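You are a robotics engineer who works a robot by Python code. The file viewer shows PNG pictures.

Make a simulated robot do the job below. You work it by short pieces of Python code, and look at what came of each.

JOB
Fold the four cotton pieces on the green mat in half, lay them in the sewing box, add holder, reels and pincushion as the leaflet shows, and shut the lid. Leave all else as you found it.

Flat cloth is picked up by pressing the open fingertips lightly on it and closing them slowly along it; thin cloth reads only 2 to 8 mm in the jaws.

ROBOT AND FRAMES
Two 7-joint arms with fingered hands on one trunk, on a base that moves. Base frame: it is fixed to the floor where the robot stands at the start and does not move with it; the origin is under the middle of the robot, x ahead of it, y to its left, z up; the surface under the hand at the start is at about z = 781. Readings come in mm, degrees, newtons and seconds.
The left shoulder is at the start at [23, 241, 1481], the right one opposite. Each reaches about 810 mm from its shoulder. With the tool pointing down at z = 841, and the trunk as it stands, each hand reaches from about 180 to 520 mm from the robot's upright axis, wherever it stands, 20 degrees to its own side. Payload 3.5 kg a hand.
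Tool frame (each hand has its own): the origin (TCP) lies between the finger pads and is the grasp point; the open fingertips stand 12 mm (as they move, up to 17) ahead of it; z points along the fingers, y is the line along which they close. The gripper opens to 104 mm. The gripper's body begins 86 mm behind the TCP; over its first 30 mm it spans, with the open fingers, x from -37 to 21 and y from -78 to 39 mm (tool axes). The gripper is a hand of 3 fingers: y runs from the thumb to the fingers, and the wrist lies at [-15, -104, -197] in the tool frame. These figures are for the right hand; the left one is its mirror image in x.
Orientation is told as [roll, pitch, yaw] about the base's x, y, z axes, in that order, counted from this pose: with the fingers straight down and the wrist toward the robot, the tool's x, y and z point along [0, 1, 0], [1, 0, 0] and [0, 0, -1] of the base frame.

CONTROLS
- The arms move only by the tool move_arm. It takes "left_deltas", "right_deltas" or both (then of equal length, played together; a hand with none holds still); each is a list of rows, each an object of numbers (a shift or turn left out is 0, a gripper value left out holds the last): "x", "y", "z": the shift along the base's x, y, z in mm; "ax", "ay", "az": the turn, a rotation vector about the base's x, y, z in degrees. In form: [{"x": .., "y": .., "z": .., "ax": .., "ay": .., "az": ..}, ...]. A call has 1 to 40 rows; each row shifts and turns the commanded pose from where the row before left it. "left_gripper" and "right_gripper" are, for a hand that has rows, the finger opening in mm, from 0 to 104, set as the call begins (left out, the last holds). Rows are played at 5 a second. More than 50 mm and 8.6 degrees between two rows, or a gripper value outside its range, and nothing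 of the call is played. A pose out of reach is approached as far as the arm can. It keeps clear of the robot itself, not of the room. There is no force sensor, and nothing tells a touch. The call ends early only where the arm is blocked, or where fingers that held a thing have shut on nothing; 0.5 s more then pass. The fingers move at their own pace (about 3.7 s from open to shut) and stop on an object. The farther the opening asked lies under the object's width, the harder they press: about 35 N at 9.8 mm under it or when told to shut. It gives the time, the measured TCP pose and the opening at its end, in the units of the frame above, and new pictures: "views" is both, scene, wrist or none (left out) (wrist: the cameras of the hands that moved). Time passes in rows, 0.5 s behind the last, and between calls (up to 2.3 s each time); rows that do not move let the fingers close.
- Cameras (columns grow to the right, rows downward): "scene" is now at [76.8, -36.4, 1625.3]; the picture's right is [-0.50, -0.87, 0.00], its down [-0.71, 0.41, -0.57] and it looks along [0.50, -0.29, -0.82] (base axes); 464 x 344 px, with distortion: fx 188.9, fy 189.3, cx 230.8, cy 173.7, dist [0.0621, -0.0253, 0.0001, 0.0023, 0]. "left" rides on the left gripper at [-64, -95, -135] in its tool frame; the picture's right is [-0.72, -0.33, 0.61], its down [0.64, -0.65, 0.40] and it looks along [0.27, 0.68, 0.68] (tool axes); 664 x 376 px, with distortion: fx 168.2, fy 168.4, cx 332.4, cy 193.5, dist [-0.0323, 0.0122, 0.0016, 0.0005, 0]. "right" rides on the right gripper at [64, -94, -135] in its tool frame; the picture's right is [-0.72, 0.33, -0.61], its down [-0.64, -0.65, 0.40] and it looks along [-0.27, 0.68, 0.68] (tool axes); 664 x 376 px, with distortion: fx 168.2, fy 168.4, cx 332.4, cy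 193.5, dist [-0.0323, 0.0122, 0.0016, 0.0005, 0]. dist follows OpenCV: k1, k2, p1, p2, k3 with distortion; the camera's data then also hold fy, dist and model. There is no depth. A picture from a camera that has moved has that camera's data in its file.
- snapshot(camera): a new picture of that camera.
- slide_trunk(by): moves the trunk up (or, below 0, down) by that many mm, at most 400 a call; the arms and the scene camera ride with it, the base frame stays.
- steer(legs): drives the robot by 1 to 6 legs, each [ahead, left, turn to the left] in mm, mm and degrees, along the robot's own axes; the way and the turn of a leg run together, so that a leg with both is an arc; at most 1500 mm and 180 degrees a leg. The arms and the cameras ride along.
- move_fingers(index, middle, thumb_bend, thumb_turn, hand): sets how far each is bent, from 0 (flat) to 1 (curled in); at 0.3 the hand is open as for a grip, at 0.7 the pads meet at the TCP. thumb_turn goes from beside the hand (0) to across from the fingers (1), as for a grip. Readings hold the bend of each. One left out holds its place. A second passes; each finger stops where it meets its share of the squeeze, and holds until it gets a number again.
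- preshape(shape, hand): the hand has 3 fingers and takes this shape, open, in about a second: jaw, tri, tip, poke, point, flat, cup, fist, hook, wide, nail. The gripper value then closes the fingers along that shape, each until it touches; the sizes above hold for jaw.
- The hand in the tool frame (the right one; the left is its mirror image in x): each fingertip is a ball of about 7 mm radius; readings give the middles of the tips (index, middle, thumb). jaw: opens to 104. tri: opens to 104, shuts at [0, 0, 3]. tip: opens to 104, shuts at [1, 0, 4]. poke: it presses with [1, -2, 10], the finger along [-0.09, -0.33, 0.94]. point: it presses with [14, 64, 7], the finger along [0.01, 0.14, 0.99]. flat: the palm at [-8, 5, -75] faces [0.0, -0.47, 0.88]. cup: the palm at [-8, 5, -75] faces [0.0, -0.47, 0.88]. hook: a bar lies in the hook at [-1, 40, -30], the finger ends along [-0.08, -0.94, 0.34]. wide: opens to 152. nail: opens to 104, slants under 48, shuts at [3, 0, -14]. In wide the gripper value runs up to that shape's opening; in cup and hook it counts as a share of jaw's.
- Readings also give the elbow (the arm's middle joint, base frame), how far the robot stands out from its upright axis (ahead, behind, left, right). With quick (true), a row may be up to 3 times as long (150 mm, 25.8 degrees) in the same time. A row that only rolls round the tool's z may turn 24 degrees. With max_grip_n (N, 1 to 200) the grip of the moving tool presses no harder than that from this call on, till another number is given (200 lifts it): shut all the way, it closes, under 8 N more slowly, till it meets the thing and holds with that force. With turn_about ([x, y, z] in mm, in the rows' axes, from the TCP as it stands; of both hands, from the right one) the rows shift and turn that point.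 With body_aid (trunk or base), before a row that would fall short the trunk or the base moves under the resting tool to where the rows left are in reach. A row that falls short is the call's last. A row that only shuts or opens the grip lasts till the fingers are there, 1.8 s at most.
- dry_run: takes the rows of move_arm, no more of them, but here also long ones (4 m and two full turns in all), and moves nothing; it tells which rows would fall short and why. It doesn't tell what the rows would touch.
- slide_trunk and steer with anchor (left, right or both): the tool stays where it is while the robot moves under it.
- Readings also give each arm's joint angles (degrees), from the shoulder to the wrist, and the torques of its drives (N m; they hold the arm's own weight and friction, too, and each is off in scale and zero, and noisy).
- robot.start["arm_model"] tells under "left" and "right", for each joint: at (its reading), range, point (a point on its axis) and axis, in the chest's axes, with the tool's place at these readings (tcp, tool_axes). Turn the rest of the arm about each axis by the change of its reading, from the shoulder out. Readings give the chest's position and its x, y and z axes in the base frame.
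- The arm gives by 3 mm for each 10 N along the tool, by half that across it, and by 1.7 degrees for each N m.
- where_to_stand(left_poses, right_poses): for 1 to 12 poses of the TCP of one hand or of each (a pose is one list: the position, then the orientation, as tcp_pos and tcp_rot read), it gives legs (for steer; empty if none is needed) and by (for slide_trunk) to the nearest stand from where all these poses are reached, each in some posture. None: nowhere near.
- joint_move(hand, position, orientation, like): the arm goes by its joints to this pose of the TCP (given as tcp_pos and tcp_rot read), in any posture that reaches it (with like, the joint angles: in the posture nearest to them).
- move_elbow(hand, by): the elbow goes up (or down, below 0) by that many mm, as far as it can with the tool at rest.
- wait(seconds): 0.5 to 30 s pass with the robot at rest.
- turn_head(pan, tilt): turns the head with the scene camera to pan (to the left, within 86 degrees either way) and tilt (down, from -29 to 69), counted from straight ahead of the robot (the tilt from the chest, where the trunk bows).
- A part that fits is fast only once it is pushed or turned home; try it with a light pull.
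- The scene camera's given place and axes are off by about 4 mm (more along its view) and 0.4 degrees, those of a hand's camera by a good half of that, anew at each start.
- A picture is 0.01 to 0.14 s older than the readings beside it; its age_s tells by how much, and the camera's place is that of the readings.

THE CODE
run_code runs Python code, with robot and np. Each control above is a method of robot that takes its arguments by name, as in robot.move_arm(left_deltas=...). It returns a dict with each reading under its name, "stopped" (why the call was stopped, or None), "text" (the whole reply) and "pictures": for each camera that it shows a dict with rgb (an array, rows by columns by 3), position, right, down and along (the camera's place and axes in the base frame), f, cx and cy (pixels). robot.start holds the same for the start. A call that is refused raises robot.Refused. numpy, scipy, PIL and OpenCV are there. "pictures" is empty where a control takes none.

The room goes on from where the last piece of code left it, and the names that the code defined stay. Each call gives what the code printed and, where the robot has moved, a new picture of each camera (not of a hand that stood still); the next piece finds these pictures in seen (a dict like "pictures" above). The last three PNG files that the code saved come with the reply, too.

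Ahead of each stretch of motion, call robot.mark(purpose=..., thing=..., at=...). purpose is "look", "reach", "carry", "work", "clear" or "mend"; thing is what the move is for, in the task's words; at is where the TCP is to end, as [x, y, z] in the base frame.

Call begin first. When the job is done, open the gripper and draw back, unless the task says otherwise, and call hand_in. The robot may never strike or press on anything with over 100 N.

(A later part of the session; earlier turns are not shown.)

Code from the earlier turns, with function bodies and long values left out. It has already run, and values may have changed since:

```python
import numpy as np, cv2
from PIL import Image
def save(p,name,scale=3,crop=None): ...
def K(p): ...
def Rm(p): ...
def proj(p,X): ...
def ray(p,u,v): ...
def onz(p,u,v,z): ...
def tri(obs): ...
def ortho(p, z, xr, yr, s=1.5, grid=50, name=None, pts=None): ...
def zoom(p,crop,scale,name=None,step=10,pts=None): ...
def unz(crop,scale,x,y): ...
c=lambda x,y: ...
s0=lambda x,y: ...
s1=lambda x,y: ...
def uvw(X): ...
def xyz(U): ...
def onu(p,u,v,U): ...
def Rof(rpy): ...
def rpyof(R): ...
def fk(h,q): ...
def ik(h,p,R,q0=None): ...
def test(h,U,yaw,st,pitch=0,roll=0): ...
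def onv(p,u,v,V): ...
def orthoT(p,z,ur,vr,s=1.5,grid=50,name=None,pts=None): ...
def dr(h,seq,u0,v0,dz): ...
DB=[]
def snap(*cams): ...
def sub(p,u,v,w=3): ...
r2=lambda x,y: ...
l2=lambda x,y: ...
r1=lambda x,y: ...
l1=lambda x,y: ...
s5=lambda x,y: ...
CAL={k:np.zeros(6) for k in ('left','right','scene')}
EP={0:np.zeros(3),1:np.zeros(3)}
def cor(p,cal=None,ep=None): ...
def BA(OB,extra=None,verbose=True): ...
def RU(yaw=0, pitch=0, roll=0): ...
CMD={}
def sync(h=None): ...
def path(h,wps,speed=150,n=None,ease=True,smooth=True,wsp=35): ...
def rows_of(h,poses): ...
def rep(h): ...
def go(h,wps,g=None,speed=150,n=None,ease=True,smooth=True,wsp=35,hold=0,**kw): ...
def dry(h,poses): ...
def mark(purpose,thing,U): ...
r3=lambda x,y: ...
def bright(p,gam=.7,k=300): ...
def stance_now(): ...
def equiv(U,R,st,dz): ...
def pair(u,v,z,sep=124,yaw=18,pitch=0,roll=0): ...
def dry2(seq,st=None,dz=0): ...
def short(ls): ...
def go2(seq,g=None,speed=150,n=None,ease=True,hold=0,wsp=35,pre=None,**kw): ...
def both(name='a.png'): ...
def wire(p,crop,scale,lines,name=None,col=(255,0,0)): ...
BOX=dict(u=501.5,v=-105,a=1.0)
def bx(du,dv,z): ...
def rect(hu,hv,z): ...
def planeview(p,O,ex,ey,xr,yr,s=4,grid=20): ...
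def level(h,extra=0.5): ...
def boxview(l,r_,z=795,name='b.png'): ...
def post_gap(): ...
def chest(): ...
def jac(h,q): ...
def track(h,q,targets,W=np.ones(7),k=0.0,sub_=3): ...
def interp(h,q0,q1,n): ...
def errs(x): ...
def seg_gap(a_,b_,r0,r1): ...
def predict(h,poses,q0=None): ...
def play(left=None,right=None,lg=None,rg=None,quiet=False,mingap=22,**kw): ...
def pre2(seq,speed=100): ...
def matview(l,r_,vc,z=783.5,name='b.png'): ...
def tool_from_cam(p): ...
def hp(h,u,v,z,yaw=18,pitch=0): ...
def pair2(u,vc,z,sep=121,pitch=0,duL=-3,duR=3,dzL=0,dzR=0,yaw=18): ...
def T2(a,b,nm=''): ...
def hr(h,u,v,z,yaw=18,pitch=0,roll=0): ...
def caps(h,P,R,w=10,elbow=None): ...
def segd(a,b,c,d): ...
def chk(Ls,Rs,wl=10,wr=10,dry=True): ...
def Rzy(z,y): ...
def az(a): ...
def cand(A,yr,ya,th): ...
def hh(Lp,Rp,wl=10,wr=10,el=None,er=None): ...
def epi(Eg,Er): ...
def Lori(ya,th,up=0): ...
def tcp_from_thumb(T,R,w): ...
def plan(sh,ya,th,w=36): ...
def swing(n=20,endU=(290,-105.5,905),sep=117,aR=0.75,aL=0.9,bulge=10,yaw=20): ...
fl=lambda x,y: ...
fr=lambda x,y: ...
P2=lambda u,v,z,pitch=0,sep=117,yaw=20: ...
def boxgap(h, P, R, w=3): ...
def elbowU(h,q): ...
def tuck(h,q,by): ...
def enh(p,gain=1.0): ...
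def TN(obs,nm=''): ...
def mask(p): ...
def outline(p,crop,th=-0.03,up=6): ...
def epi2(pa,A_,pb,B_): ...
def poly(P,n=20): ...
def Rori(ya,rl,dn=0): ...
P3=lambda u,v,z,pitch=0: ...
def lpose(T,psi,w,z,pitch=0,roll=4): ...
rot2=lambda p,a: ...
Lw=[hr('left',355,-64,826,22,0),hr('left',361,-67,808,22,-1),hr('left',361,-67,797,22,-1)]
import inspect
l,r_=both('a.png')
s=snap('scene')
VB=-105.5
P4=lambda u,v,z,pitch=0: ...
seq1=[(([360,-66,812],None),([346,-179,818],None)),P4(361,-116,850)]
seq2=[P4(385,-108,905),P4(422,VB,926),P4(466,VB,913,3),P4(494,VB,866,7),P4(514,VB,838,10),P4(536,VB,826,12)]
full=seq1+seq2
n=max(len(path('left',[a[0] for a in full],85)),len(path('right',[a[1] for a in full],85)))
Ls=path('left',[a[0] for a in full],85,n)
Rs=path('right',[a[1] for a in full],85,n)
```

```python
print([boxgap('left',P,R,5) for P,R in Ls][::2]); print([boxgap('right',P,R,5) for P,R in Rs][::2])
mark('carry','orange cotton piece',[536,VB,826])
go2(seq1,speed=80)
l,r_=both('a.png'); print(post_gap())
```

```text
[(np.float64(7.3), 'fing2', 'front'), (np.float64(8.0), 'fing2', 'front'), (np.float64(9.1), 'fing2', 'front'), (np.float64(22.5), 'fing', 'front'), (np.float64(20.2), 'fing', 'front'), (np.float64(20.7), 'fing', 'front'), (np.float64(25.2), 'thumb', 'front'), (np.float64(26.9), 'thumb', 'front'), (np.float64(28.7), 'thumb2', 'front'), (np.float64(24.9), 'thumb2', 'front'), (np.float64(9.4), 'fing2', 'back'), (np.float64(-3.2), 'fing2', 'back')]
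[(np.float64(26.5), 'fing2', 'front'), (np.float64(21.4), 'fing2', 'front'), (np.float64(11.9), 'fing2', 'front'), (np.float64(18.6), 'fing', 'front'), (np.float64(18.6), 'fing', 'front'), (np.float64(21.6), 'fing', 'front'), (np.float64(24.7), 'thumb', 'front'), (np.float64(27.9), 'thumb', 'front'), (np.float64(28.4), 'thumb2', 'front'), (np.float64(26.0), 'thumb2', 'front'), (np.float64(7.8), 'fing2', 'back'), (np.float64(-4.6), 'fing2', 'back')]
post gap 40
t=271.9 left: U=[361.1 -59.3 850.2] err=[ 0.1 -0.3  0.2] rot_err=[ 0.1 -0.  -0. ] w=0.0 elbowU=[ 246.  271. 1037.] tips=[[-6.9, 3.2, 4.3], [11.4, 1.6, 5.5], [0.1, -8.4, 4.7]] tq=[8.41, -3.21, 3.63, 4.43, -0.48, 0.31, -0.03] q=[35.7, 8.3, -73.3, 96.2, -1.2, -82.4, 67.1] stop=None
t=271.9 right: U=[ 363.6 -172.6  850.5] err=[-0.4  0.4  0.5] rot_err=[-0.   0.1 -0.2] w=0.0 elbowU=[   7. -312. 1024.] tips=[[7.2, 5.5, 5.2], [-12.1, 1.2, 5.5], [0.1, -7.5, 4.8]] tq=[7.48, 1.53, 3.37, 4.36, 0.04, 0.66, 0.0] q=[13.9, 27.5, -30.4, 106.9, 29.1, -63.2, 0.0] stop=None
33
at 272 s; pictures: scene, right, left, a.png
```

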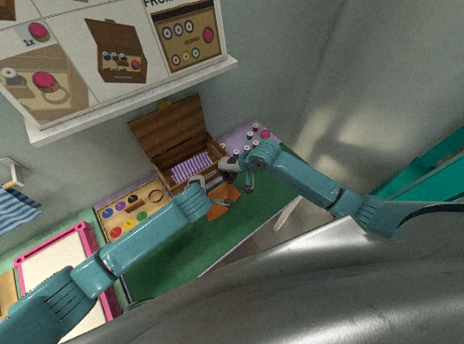

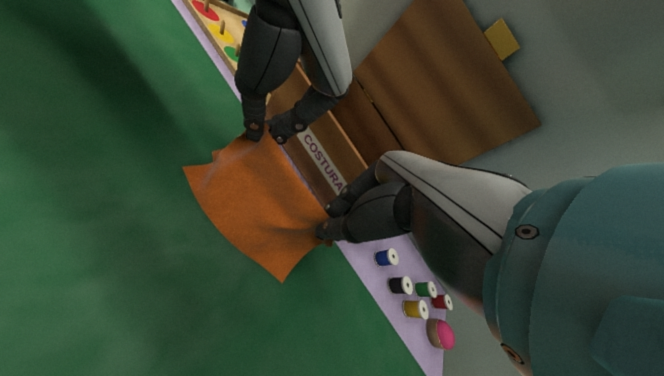

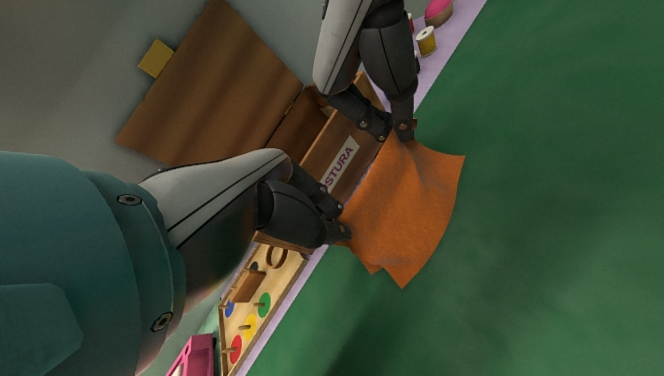

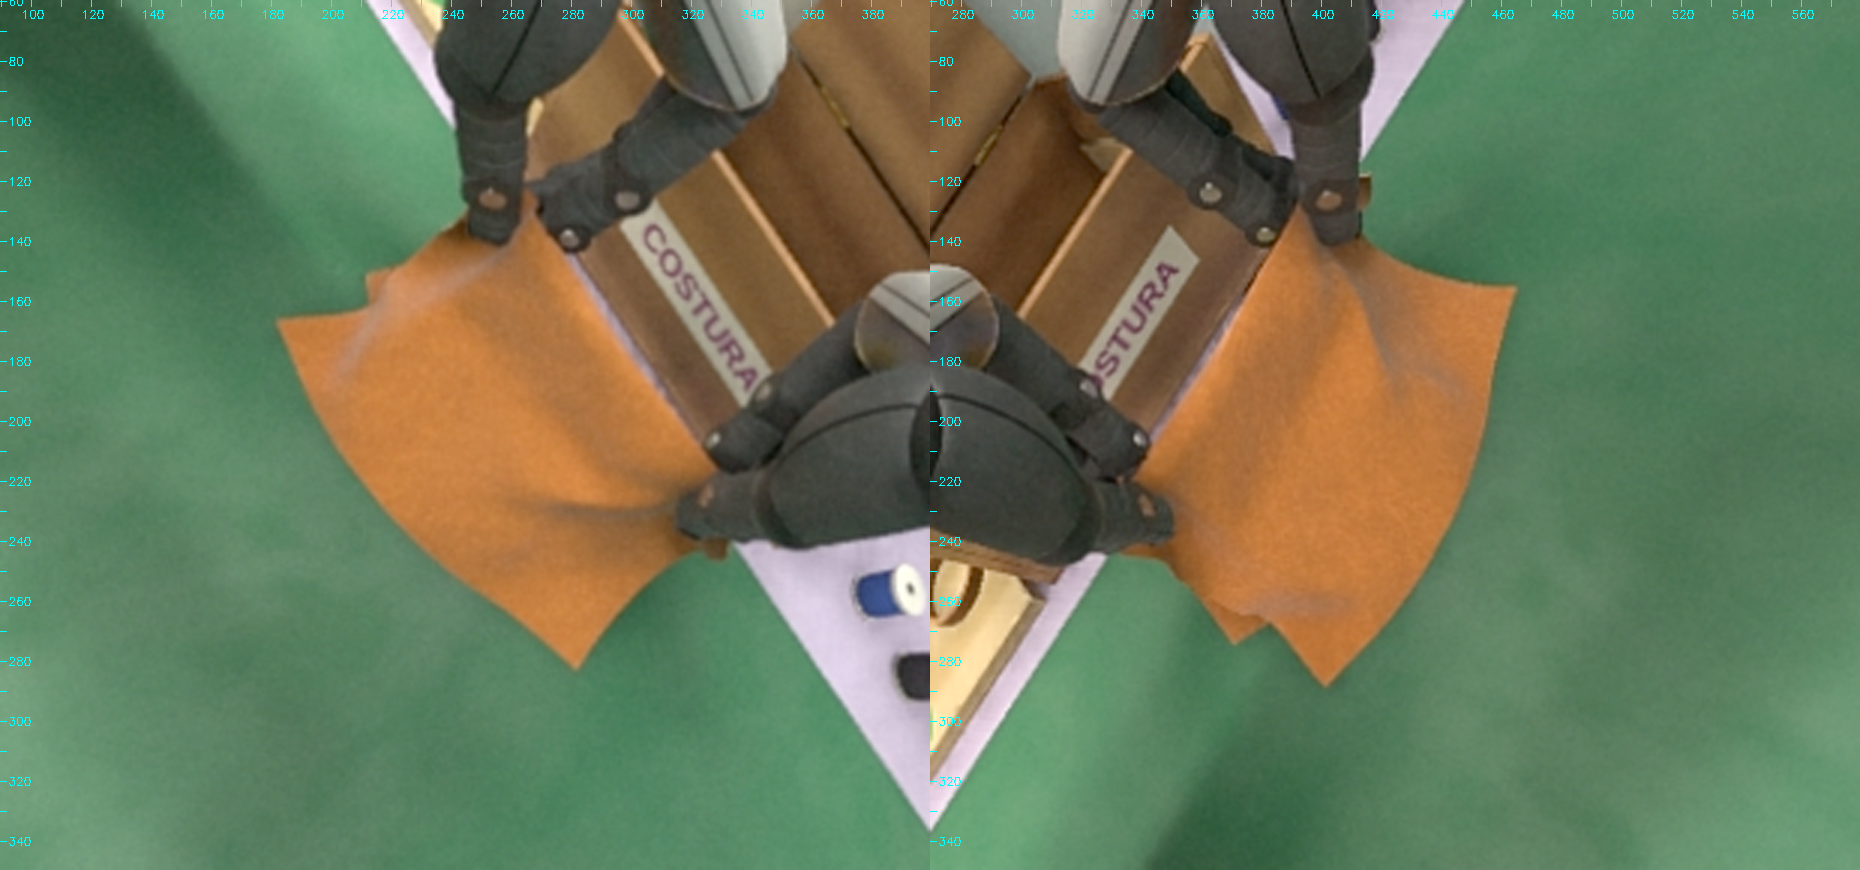

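```python
n=max(len(path('left',[a[0] for a in seq2],85)),len(path('right',[a[1] for a in seq2],85)))
Ls=path('left',[a[0] for a in seq2],85,n); Rs=path('right',[a[1] for a in seq2],85,n)
print([round(z[0]) for z in predict('right',Rs)])
go2(seq2,speed=85)
l,r_=both('a.png'); boxview(l,r_,808); print(post_gap())
```

```text
[40, 39, 39, 39, 42, 47, 56, 67, 76, 86, 94, 98, 102, 107, 113, 120, 128, 134, 137, 139]
post gap 39
t=276.2 left: U=[535.7 -49.3 826. ] err=[-0.3 -0.8  0. ] rot_err=[-0.   0.3  0.1] w=0.0 elbowU=[ 285.  246. 1071.] tips=[[-6.9, 3.2, 4.3], [11.4, 1.6, 5.5], [0.1, -8.4, 4.7]] tq=[11.16, -2.8, 3.73, 3.59, -0.48, 0.29, 0.01] q=[46.0, 5.2, -69.6, 63.6, -3.7, -54.2, 63.6] stop=None
t=276.2 right: U=[ 538.7 -162.4  825.9] err=[-0.3  0.1 -0.1] rot_err=[0.1 0.3 0.1] w=0.0 elbowU=[ 136. -252. 1050.] tips=[[7.2, 5.5, 5.2], [-12.1, 1.2, 5.5], [0.1, -7.5, 4.8]] tq=[12.18, -0.96, 2.83, 4.77, 0.18, 0.71, 0.04] q=[36.9, 10.2, -34.7, 60.9, 34.5, -37.5, -17.4] stop=None
135
at 276 s; pictures: scene, right, left, a.png, b.png
```

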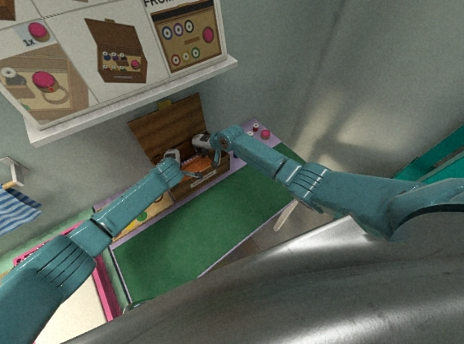

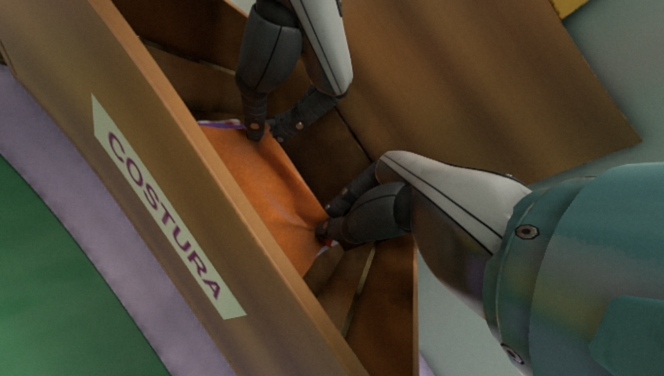

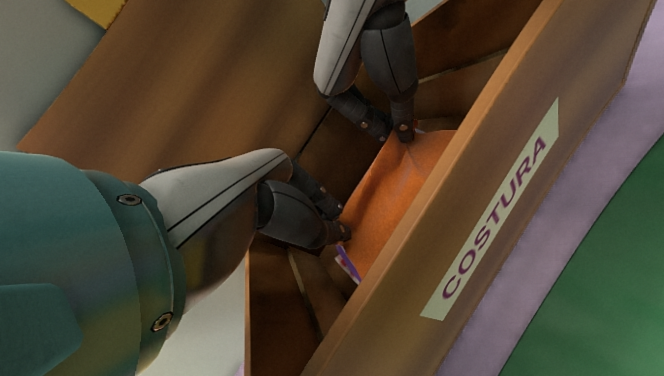

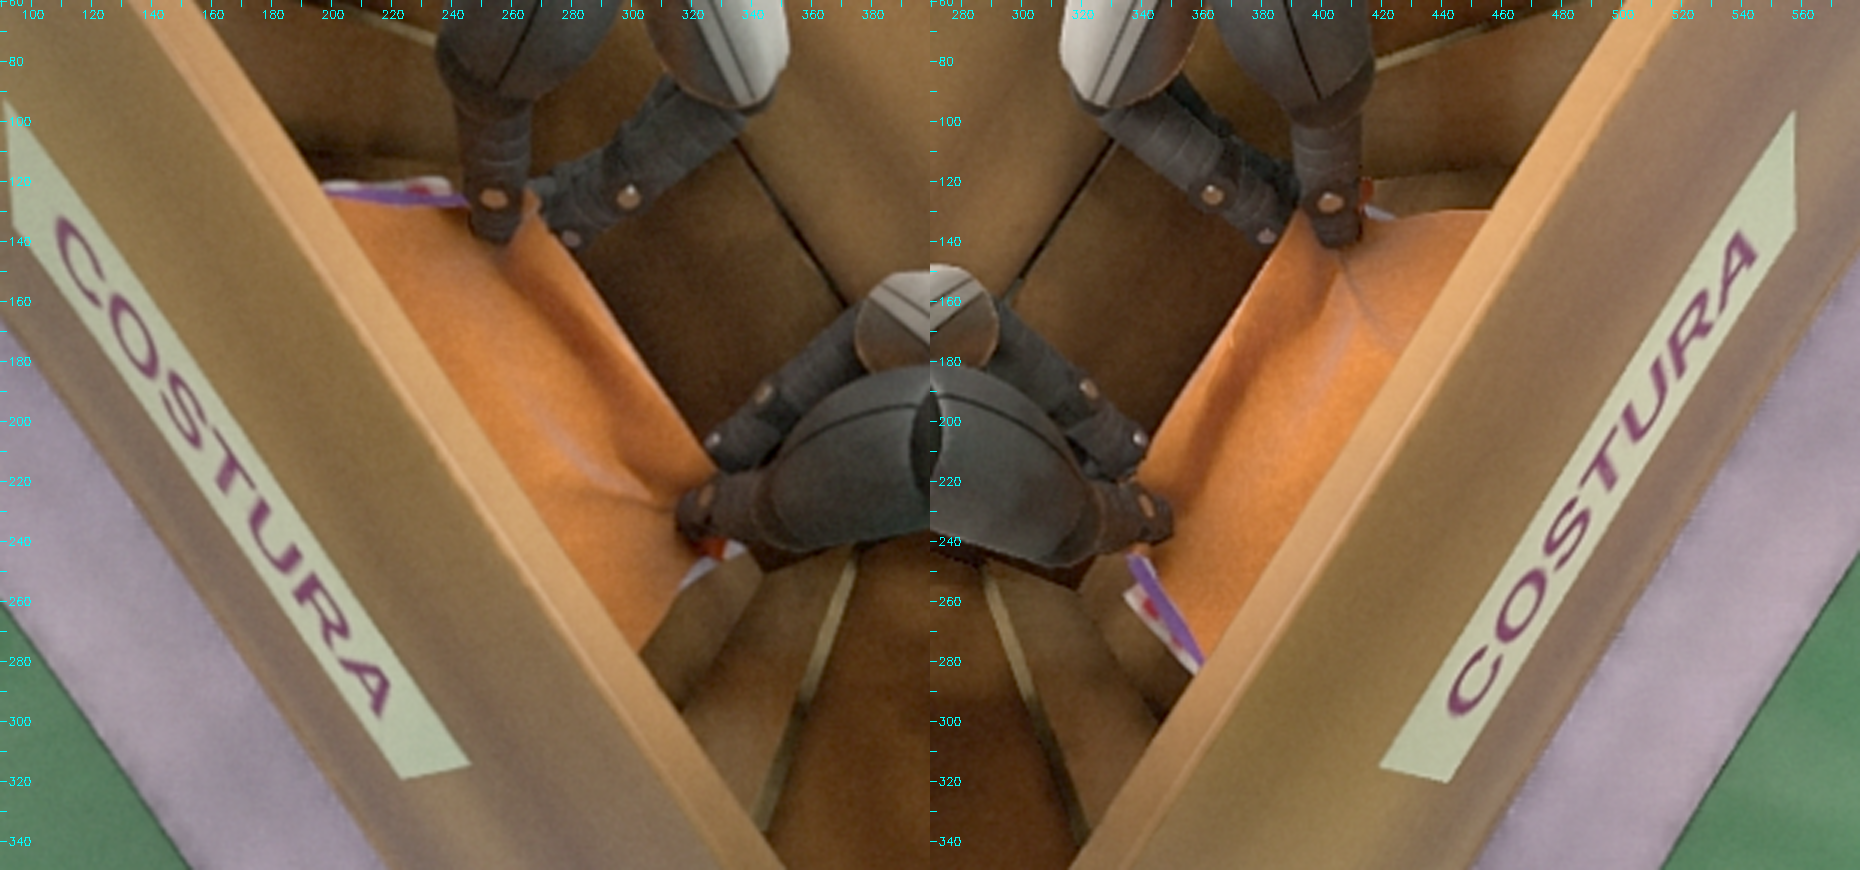

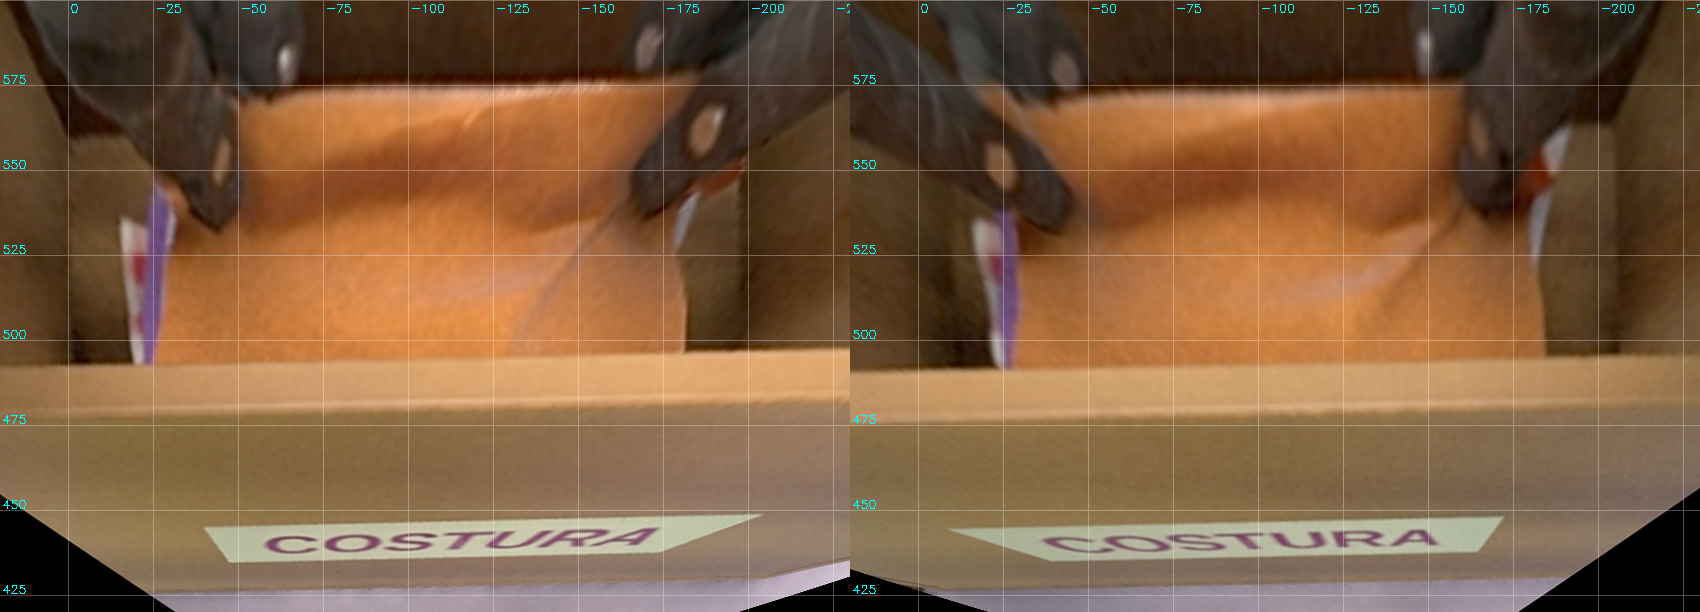

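```python
mark('clear','orange cotton piece',[500,VB,915])
go2([P4(531,VB,829,12)],g=22,n=3,hold=1); sync()
l,r_=both('c.png')
seq=[P2(527,VB,860,8,sep=116,yaw=21.5),P2(505,VB,915,2,sep=120,yaw=21.5)]
print(go2(seq,speed=110,dry=True))
go2(seq,speed=110)
l,r_=both('a.png'); boxview(l,r_,808); print(post_gap())
```

```text
t=277.3 left: U=[530.2 -49.  828.9] err=[-0.8 -0.5 -0.1] rot_err=[-0.1  0.2  0.1] w=22.4 elbowU=[ 284.  249. 1069.] tips=[[-5.8, 18.2, 4.0], [11.5, 19.3, 4.0], [0.7, -18.5, 2.9]] tq=[10.86, -2.6, 3.7, 3.34, -0.49, 0.31, 0.05] q=[45.4, 5.8, -69.6, 65.9, -4.0, -55.6, 63.6] stop=None
t=277.3 right: U=[ 533.3 -162.1  829.7] err=[-0.7  0.4  0.7] rot_err=[0.1 0.3 0.1] w=20.5 elbowU=[ 130. -255. 1047.] tips=[[6.3, 17.3, 4.3], [-11.7, 17.8, 4.8], [-0.3, -19.9, 2.9]] tq=[11.94, -0.27, 2.94, 4.43, 0.17, 0.66, 0.01] q=[35.7, 11.0, -34.4, 63.9, 33.4, -38.9, -16.0] stop=None
(6, ['every row is in reach'])
t=278.9 left: U=[505.6 -45.  915.8] err=[0.6 0.5 0.8] rot_err=[ 0.  -0.4 -0.1] w=22.4 elbowU=[ 309.  269. 1092.] tips=[[-5.8, 18.2, 4.0], [11.5, 19.3, 4.0], [0.7, -18.5, 2.9]] tq=[11.05, -1.89, 4.73, 3.4, -0.36, 0.47, -0.01] q=[50.8, 10.5, -64.2, 84.0, 13.9, -74.4, 54.5] stop=None
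t=278.9 right: U=[ 508.3 -165.9  915.4] err=[ 0.3 -0.4  0.4] rot_err=[-0.3 -0.4  0.1] w=21.6 elbowU=[ 139. -279. 1064.] tips=[[6.3, 17.3, 4.3], [-11.7, 17.8, 4.8], [-0.3, -19.3, 2.9]] tq=[12.42, -0.57, 3.38, 4.33, 0.19, 0.49, 0.05] q=[39.8, 15.1, -33.0, 81.0, 33.6, -65.4, -6.2] stop=None
117
at 279 s; pictures: scene, right, left, c.png, a.png, b.png
```

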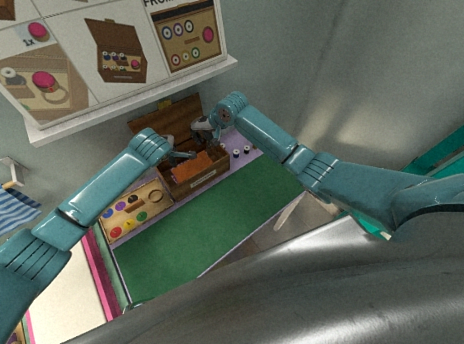

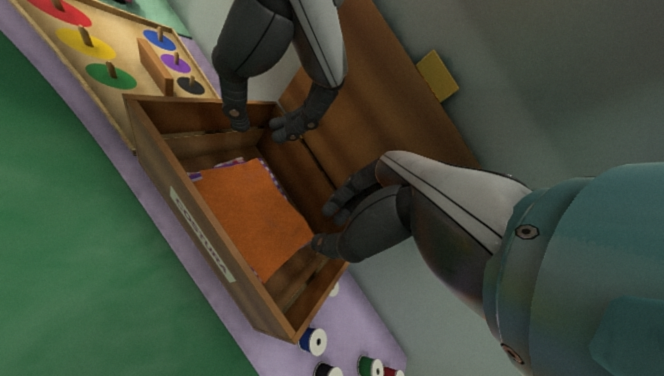

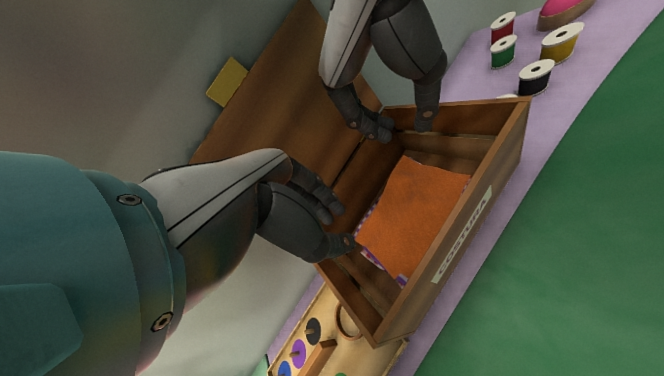

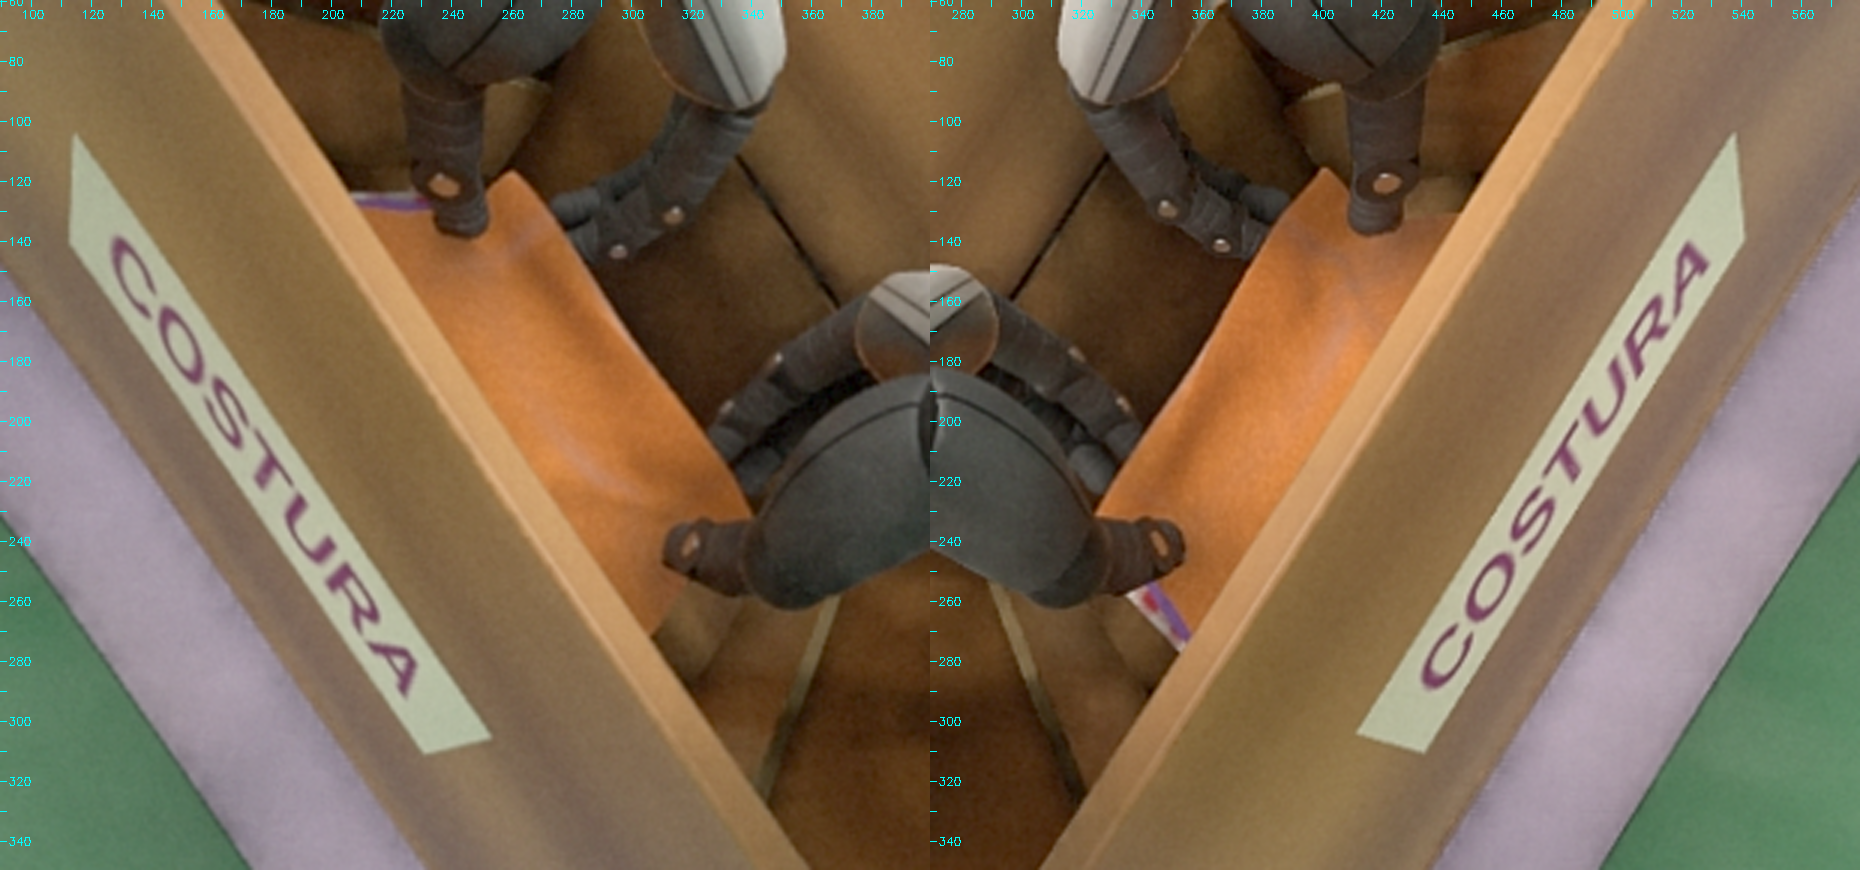

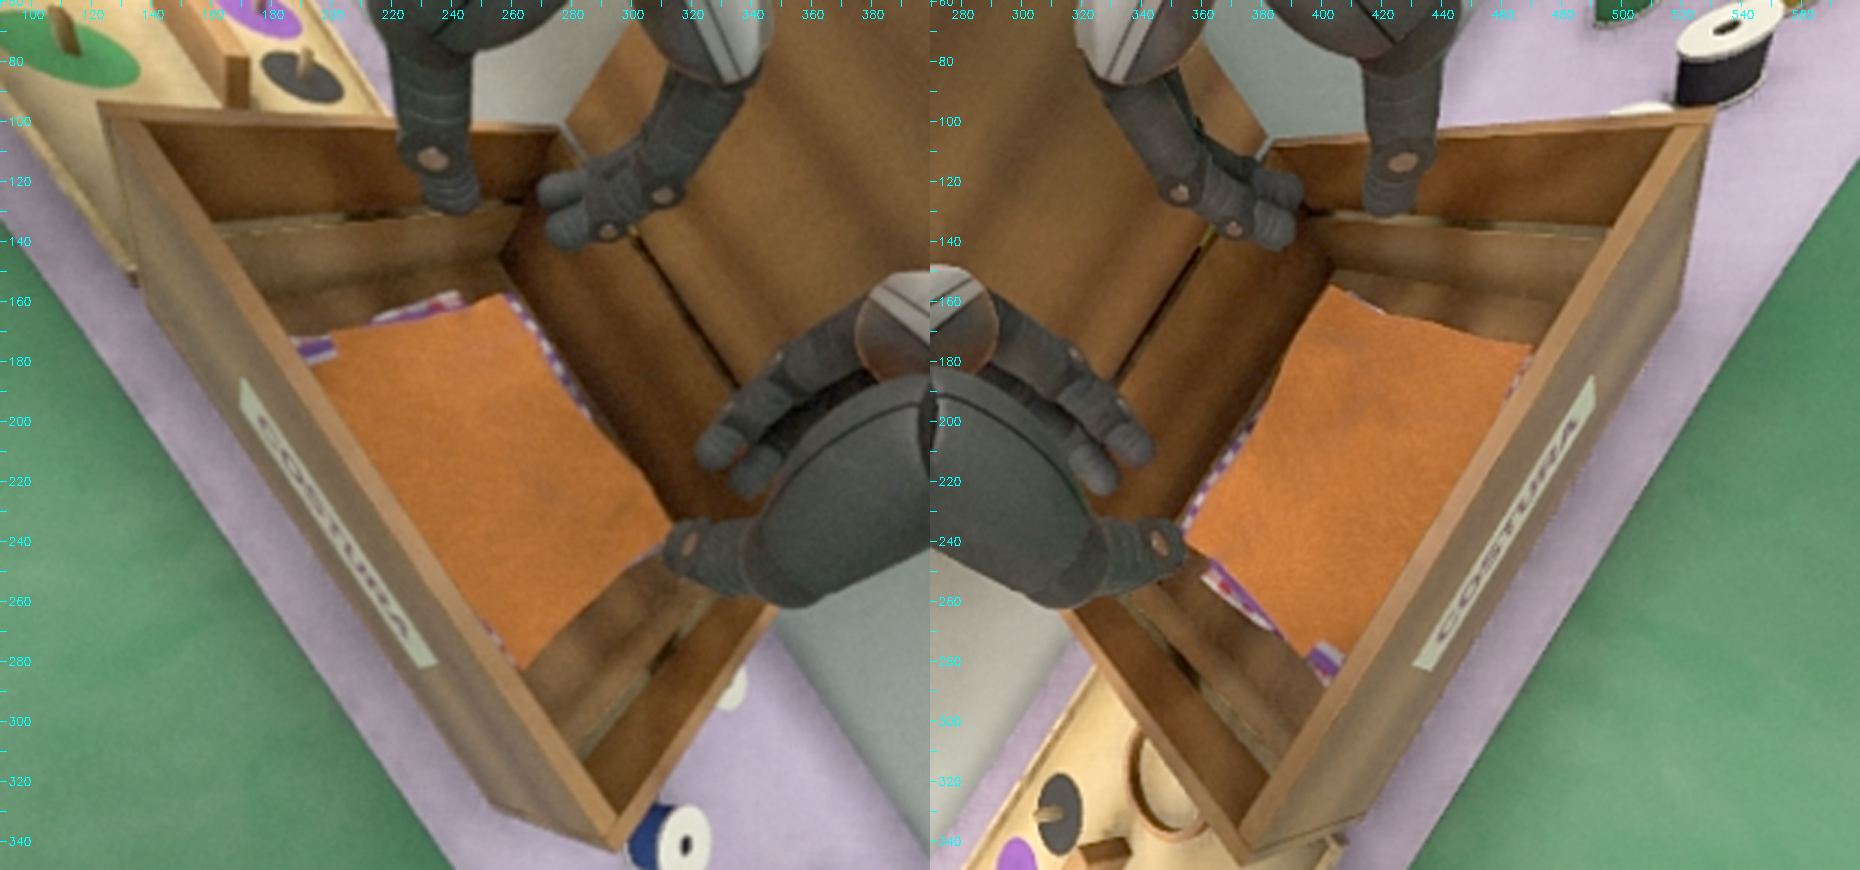

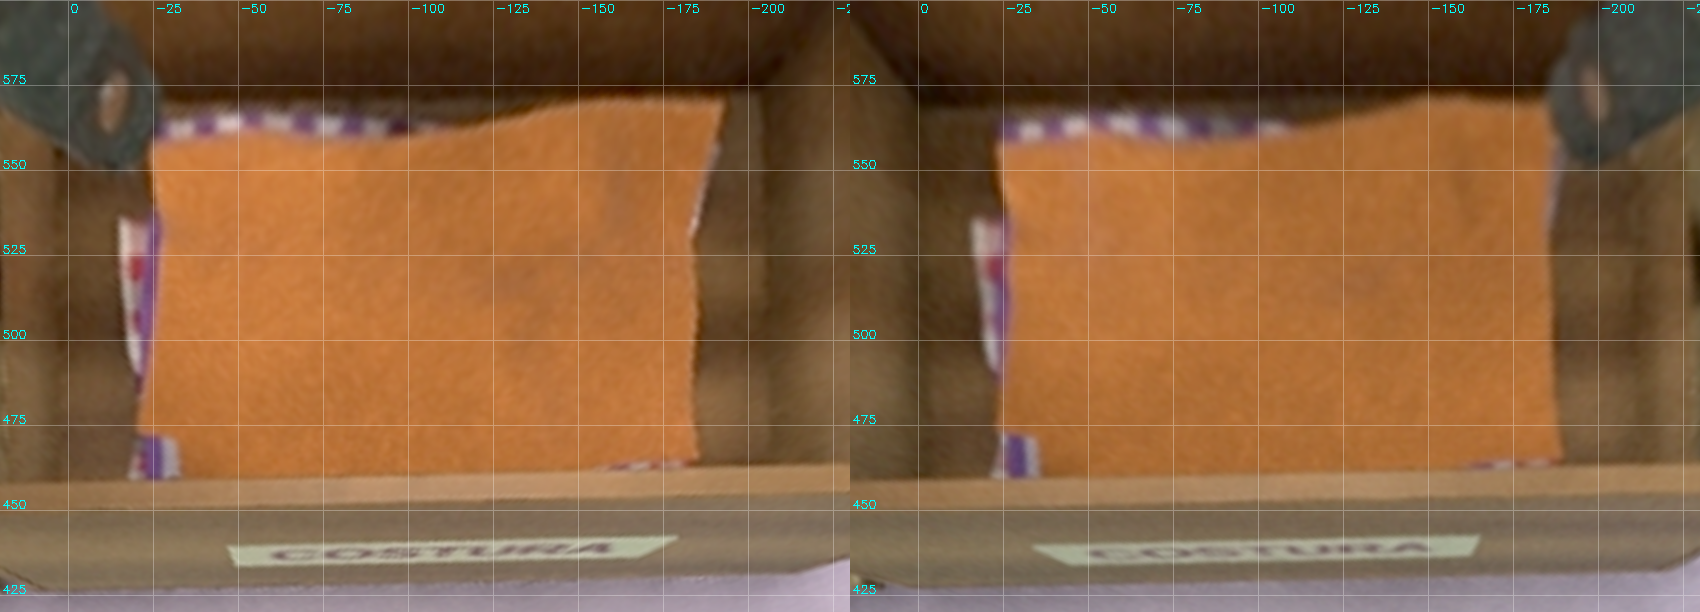

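```python
s=snap('scene'); OR_L,OR_R,OR_S=l,r_,s
print(uvw(s['position']),uvw(l['position']),uvw(r_['position']))
zoom(bright(s),(90,110,290,260),7,'a.png')
zoom(bright(r_),(0,0,230,130),7,'b.png')
zoom(bright(l),(260,270,420,376),7,'c.png')
```

```text
[  78.35877747   21.15471563 1430.5       ] [ 388.63153446  -69.38840265 1046.6       ] [ 391.64061308 -139.34385594 1046.5       ]
at 279 s; pictures: a.png, b.png, c.png
```

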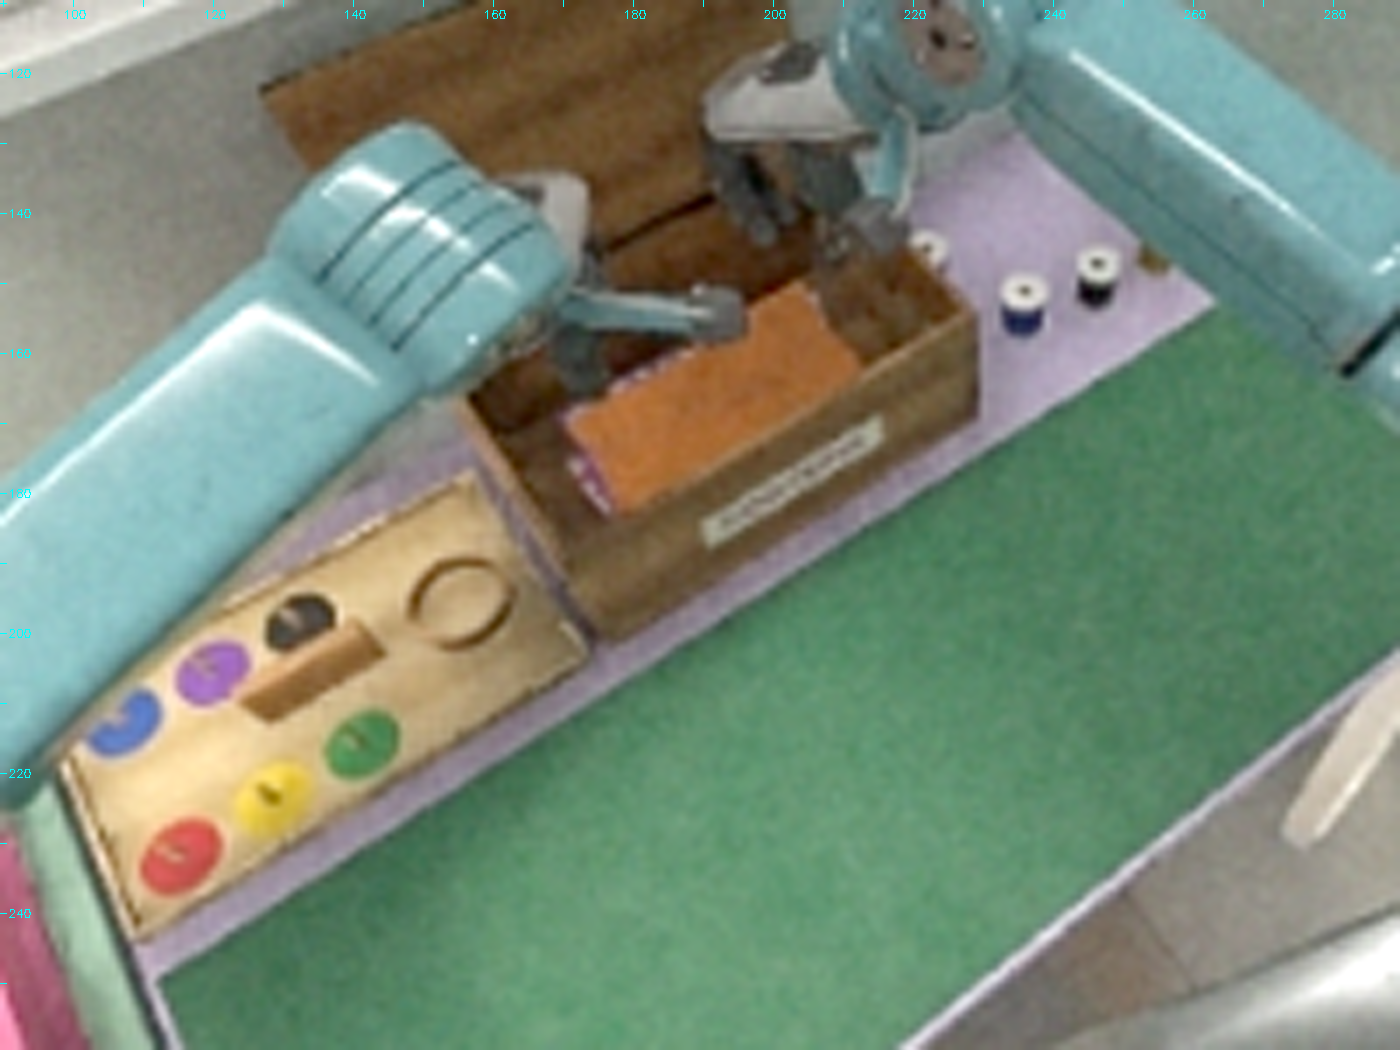

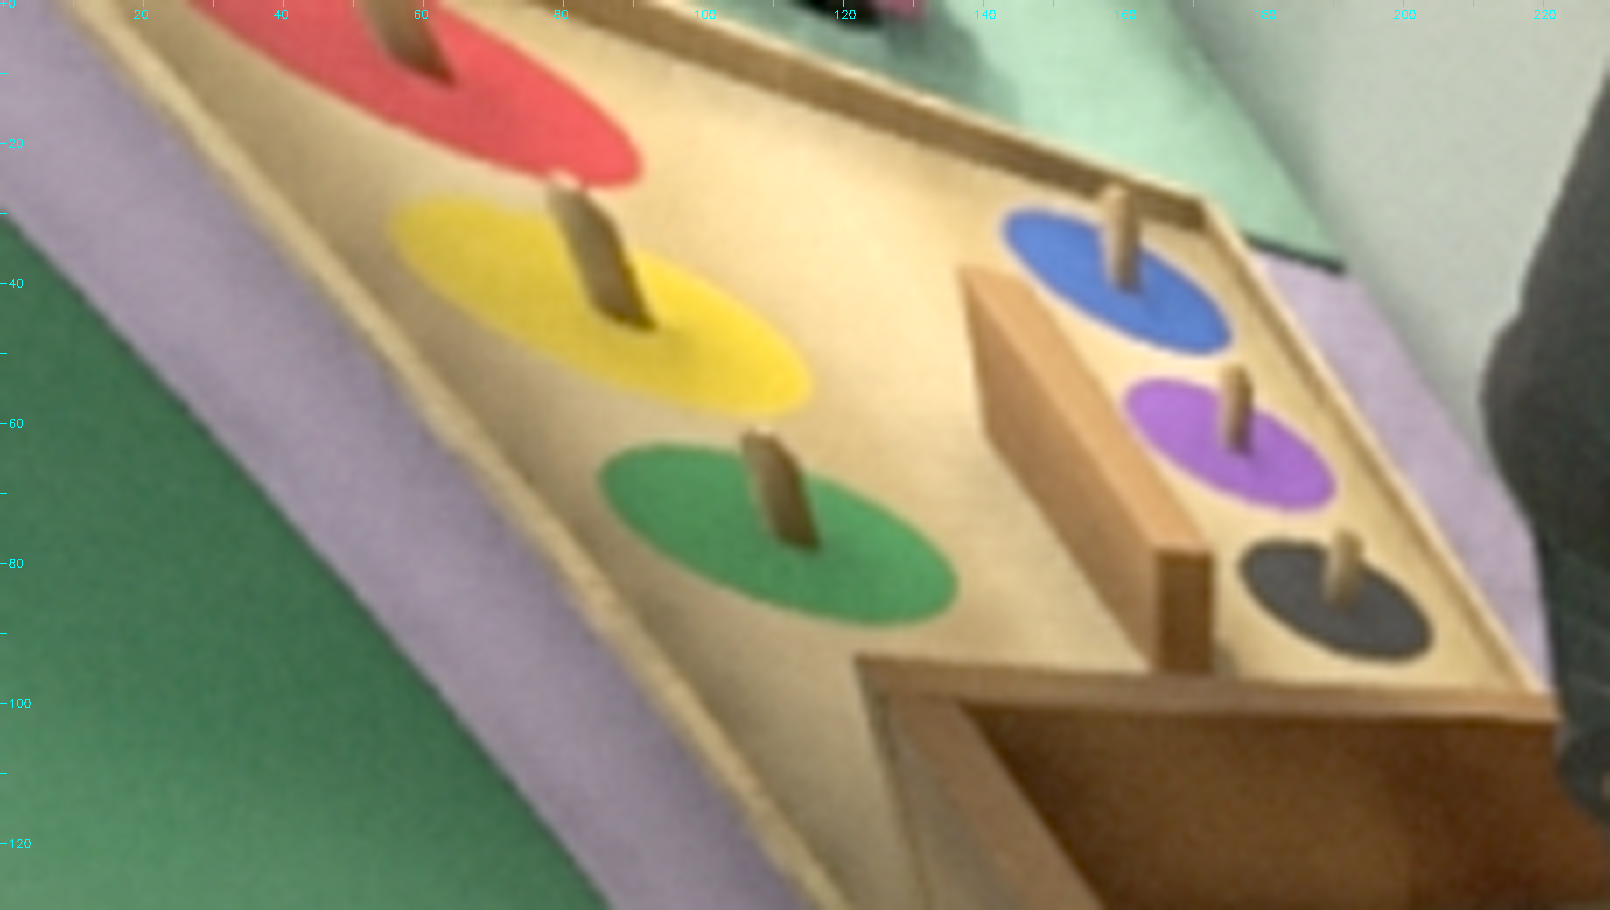

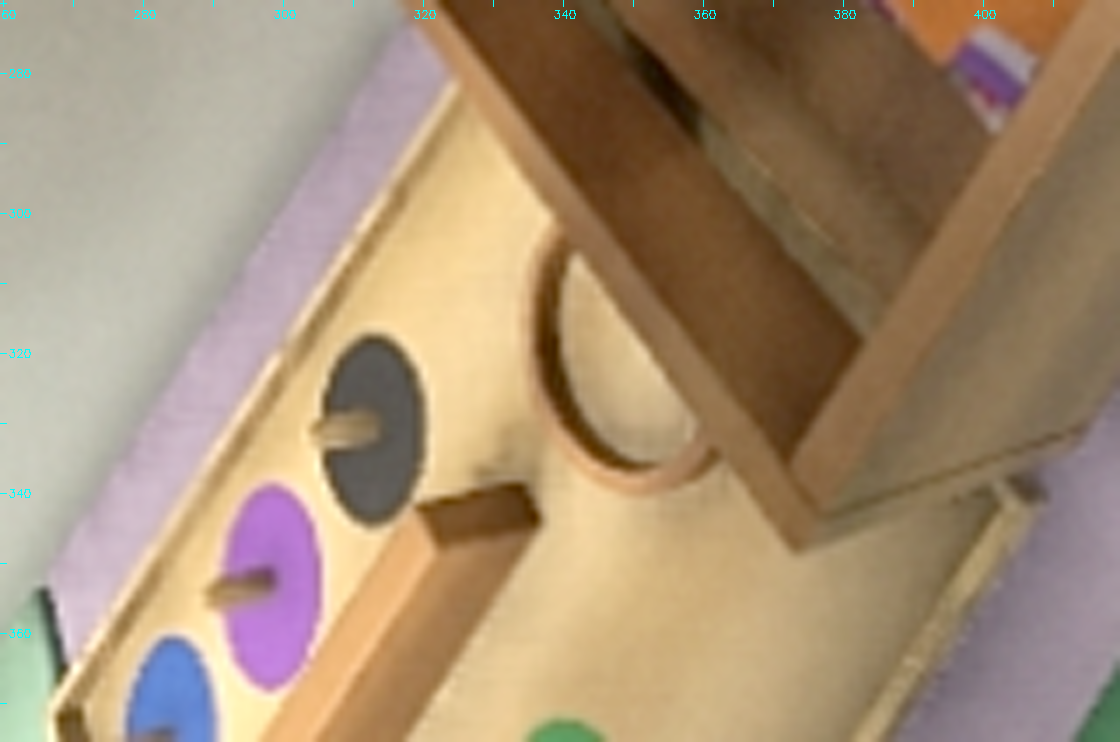

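```python
L,Rr,S=cor(l),cor(r_),cor(s)
zr=lambda x,y:(Rr,x/7-.5,y/7-.5); zl=lambda x,y:(L,x/7+259.5,y/7+269.5); zs=lambda x,y:(S,x/7+89.5,y/7+109.5)
TN([zr(1156,551),zl(437,549),zs(367,632)],'handle top near right')
TN([zr(1211,551),zl(413,508),zs(357,619)],'handle top far right')
TN([zr(960,267),zs(243,703)],'handle top near left')
TN([zr(1349,537),zl(318,434)],'black pin top')
TN([zr(1337,600),zl(374,429),zs(300,624)],'black disc')
TN([zr(1231,445),zl(271,586),zs(213,673)],'purple disc')
TN([zr(1236,372),zl(214,597)],'purple pin top')
TN([zr(1201,200),zl(49,706)],'far left rim corner')
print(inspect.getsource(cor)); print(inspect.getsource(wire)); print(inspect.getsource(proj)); print(len(DB))
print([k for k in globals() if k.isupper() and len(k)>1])
```

```text
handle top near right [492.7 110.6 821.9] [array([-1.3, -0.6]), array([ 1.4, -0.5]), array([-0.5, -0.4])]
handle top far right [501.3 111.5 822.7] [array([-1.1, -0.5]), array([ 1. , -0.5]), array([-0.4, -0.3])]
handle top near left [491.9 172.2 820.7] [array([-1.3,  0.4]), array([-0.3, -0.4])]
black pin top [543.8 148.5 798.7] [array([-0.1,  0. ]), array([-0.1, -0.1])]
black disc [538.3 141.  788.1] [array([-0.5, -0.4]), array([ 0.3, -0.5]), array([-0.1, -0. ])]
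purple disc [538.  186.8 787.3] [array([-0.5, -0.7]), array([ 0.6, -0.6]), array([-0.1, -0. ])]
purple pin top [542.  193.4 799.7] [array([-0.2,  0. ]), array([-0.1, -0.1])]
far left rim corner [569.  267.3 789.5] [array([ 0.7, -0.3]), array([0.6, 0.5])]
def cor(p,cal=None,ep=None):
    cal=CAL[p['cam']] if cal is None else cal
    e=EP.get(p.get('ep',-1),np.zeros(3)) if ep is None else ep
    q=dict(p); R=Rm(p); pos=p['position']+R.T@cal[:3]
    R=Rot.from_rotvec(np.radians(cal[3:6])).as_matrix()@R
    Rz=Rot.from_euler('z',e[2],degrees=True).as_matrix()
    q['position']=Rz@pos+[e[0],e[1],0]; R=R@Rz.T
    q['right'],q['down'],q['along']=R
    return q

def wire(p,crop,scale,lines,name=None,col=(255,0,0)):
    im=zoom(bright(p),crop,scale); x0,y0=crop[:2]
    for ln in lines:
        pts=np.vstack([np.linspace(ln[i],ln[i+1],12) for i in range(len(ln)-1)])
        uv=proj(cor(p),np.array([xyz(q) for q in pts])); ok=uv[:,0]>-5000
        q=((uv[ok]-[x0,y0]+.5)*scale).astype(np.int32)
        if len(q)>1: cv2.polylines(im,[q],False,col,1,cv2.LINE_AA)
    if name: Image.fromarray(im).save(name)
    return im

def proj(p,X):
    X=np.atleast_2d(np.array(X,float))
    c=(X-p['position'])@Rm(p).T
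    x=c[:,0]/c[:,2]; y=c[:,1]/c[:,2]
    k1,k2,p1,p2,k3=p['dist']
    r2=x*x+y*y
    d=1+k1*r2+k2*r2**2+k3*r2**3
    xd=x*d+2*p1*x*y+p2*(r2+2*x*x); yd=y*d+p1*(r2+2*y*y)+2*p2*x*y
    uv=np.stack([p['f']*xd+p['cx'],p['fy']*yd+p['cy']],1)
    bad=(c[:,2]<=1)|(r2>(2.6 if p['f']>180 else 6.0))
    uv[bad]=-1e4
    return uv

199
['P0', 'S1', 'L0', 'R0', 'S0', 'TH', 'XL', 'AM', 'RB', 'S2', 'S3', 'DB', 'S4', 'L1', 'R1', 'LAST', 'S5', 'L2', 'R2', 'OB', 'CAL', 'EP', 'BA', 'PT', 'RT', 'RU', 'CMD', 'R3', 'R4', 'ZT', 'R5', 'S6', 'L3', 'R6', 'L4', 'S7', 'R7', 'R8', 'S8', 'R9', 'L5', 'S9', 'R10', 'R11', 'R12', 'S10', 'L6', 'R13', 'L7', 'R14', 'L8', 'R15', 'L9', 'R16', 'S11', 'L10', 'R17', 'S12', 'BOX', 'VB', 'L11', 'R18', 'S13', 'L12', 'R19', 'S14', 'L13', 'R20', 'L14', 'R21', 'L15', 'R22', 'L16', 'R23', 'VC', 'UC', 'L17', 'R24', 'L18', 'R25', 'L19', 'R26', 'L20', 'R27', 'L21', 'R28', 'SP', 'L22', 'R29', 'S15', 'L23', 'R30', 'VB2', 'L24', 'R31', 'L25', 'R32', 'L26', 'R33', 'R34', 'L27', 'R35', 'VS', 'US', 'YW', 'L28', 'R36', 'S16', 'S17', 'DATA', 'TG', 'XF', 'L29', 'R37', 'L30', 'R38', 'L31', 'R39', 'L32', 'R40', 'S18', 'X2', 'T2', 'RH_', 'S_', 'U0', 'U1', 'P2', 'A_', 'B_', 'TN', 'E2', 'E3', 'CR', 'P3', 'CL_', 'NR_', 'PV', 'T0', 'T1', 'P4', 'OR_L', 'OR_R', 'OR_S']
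at 279 s; pictures: none, as the robot has not moved
```

```python
print(CAL,EP); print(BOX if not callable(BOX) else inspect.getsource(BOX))
for i,p in enumerate(DB):
    if 'rd' not in p: print(i,p.get('cam'),'no rd'); continue
    q=cor(p); uv=proj(q,[xyz([500,145,790]),xyz([500,-105,885])])
    H,W=p['rgb'].shape[:2]
    print(i,p['cam'],p['rd']['time'],p.get('ep'),uvw(q['position']).round(),uv.round().astype(int).tolist(), p['rd']['robot x, y, heading'])
```

```text
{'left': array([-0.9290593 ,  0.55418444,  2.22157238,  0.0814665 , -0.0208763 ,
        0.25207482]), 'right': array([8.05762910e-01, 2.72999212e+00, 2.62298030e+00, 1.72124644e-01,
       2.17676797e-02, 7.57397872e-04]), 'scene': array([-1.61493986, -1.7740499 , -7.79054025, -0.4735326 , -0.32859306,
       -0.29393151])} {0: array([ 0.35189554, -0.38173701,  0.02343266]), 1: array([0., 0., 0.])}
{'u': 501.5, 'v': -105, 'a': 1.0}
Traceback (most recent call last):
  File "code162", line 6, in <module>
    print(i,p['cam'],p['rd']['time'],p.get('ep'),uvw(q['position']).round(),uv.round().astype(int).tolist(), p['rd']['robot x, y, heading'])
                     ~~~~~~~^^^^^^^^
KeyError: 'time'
at 279 s; pictures: none, as the robot has not moved
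```

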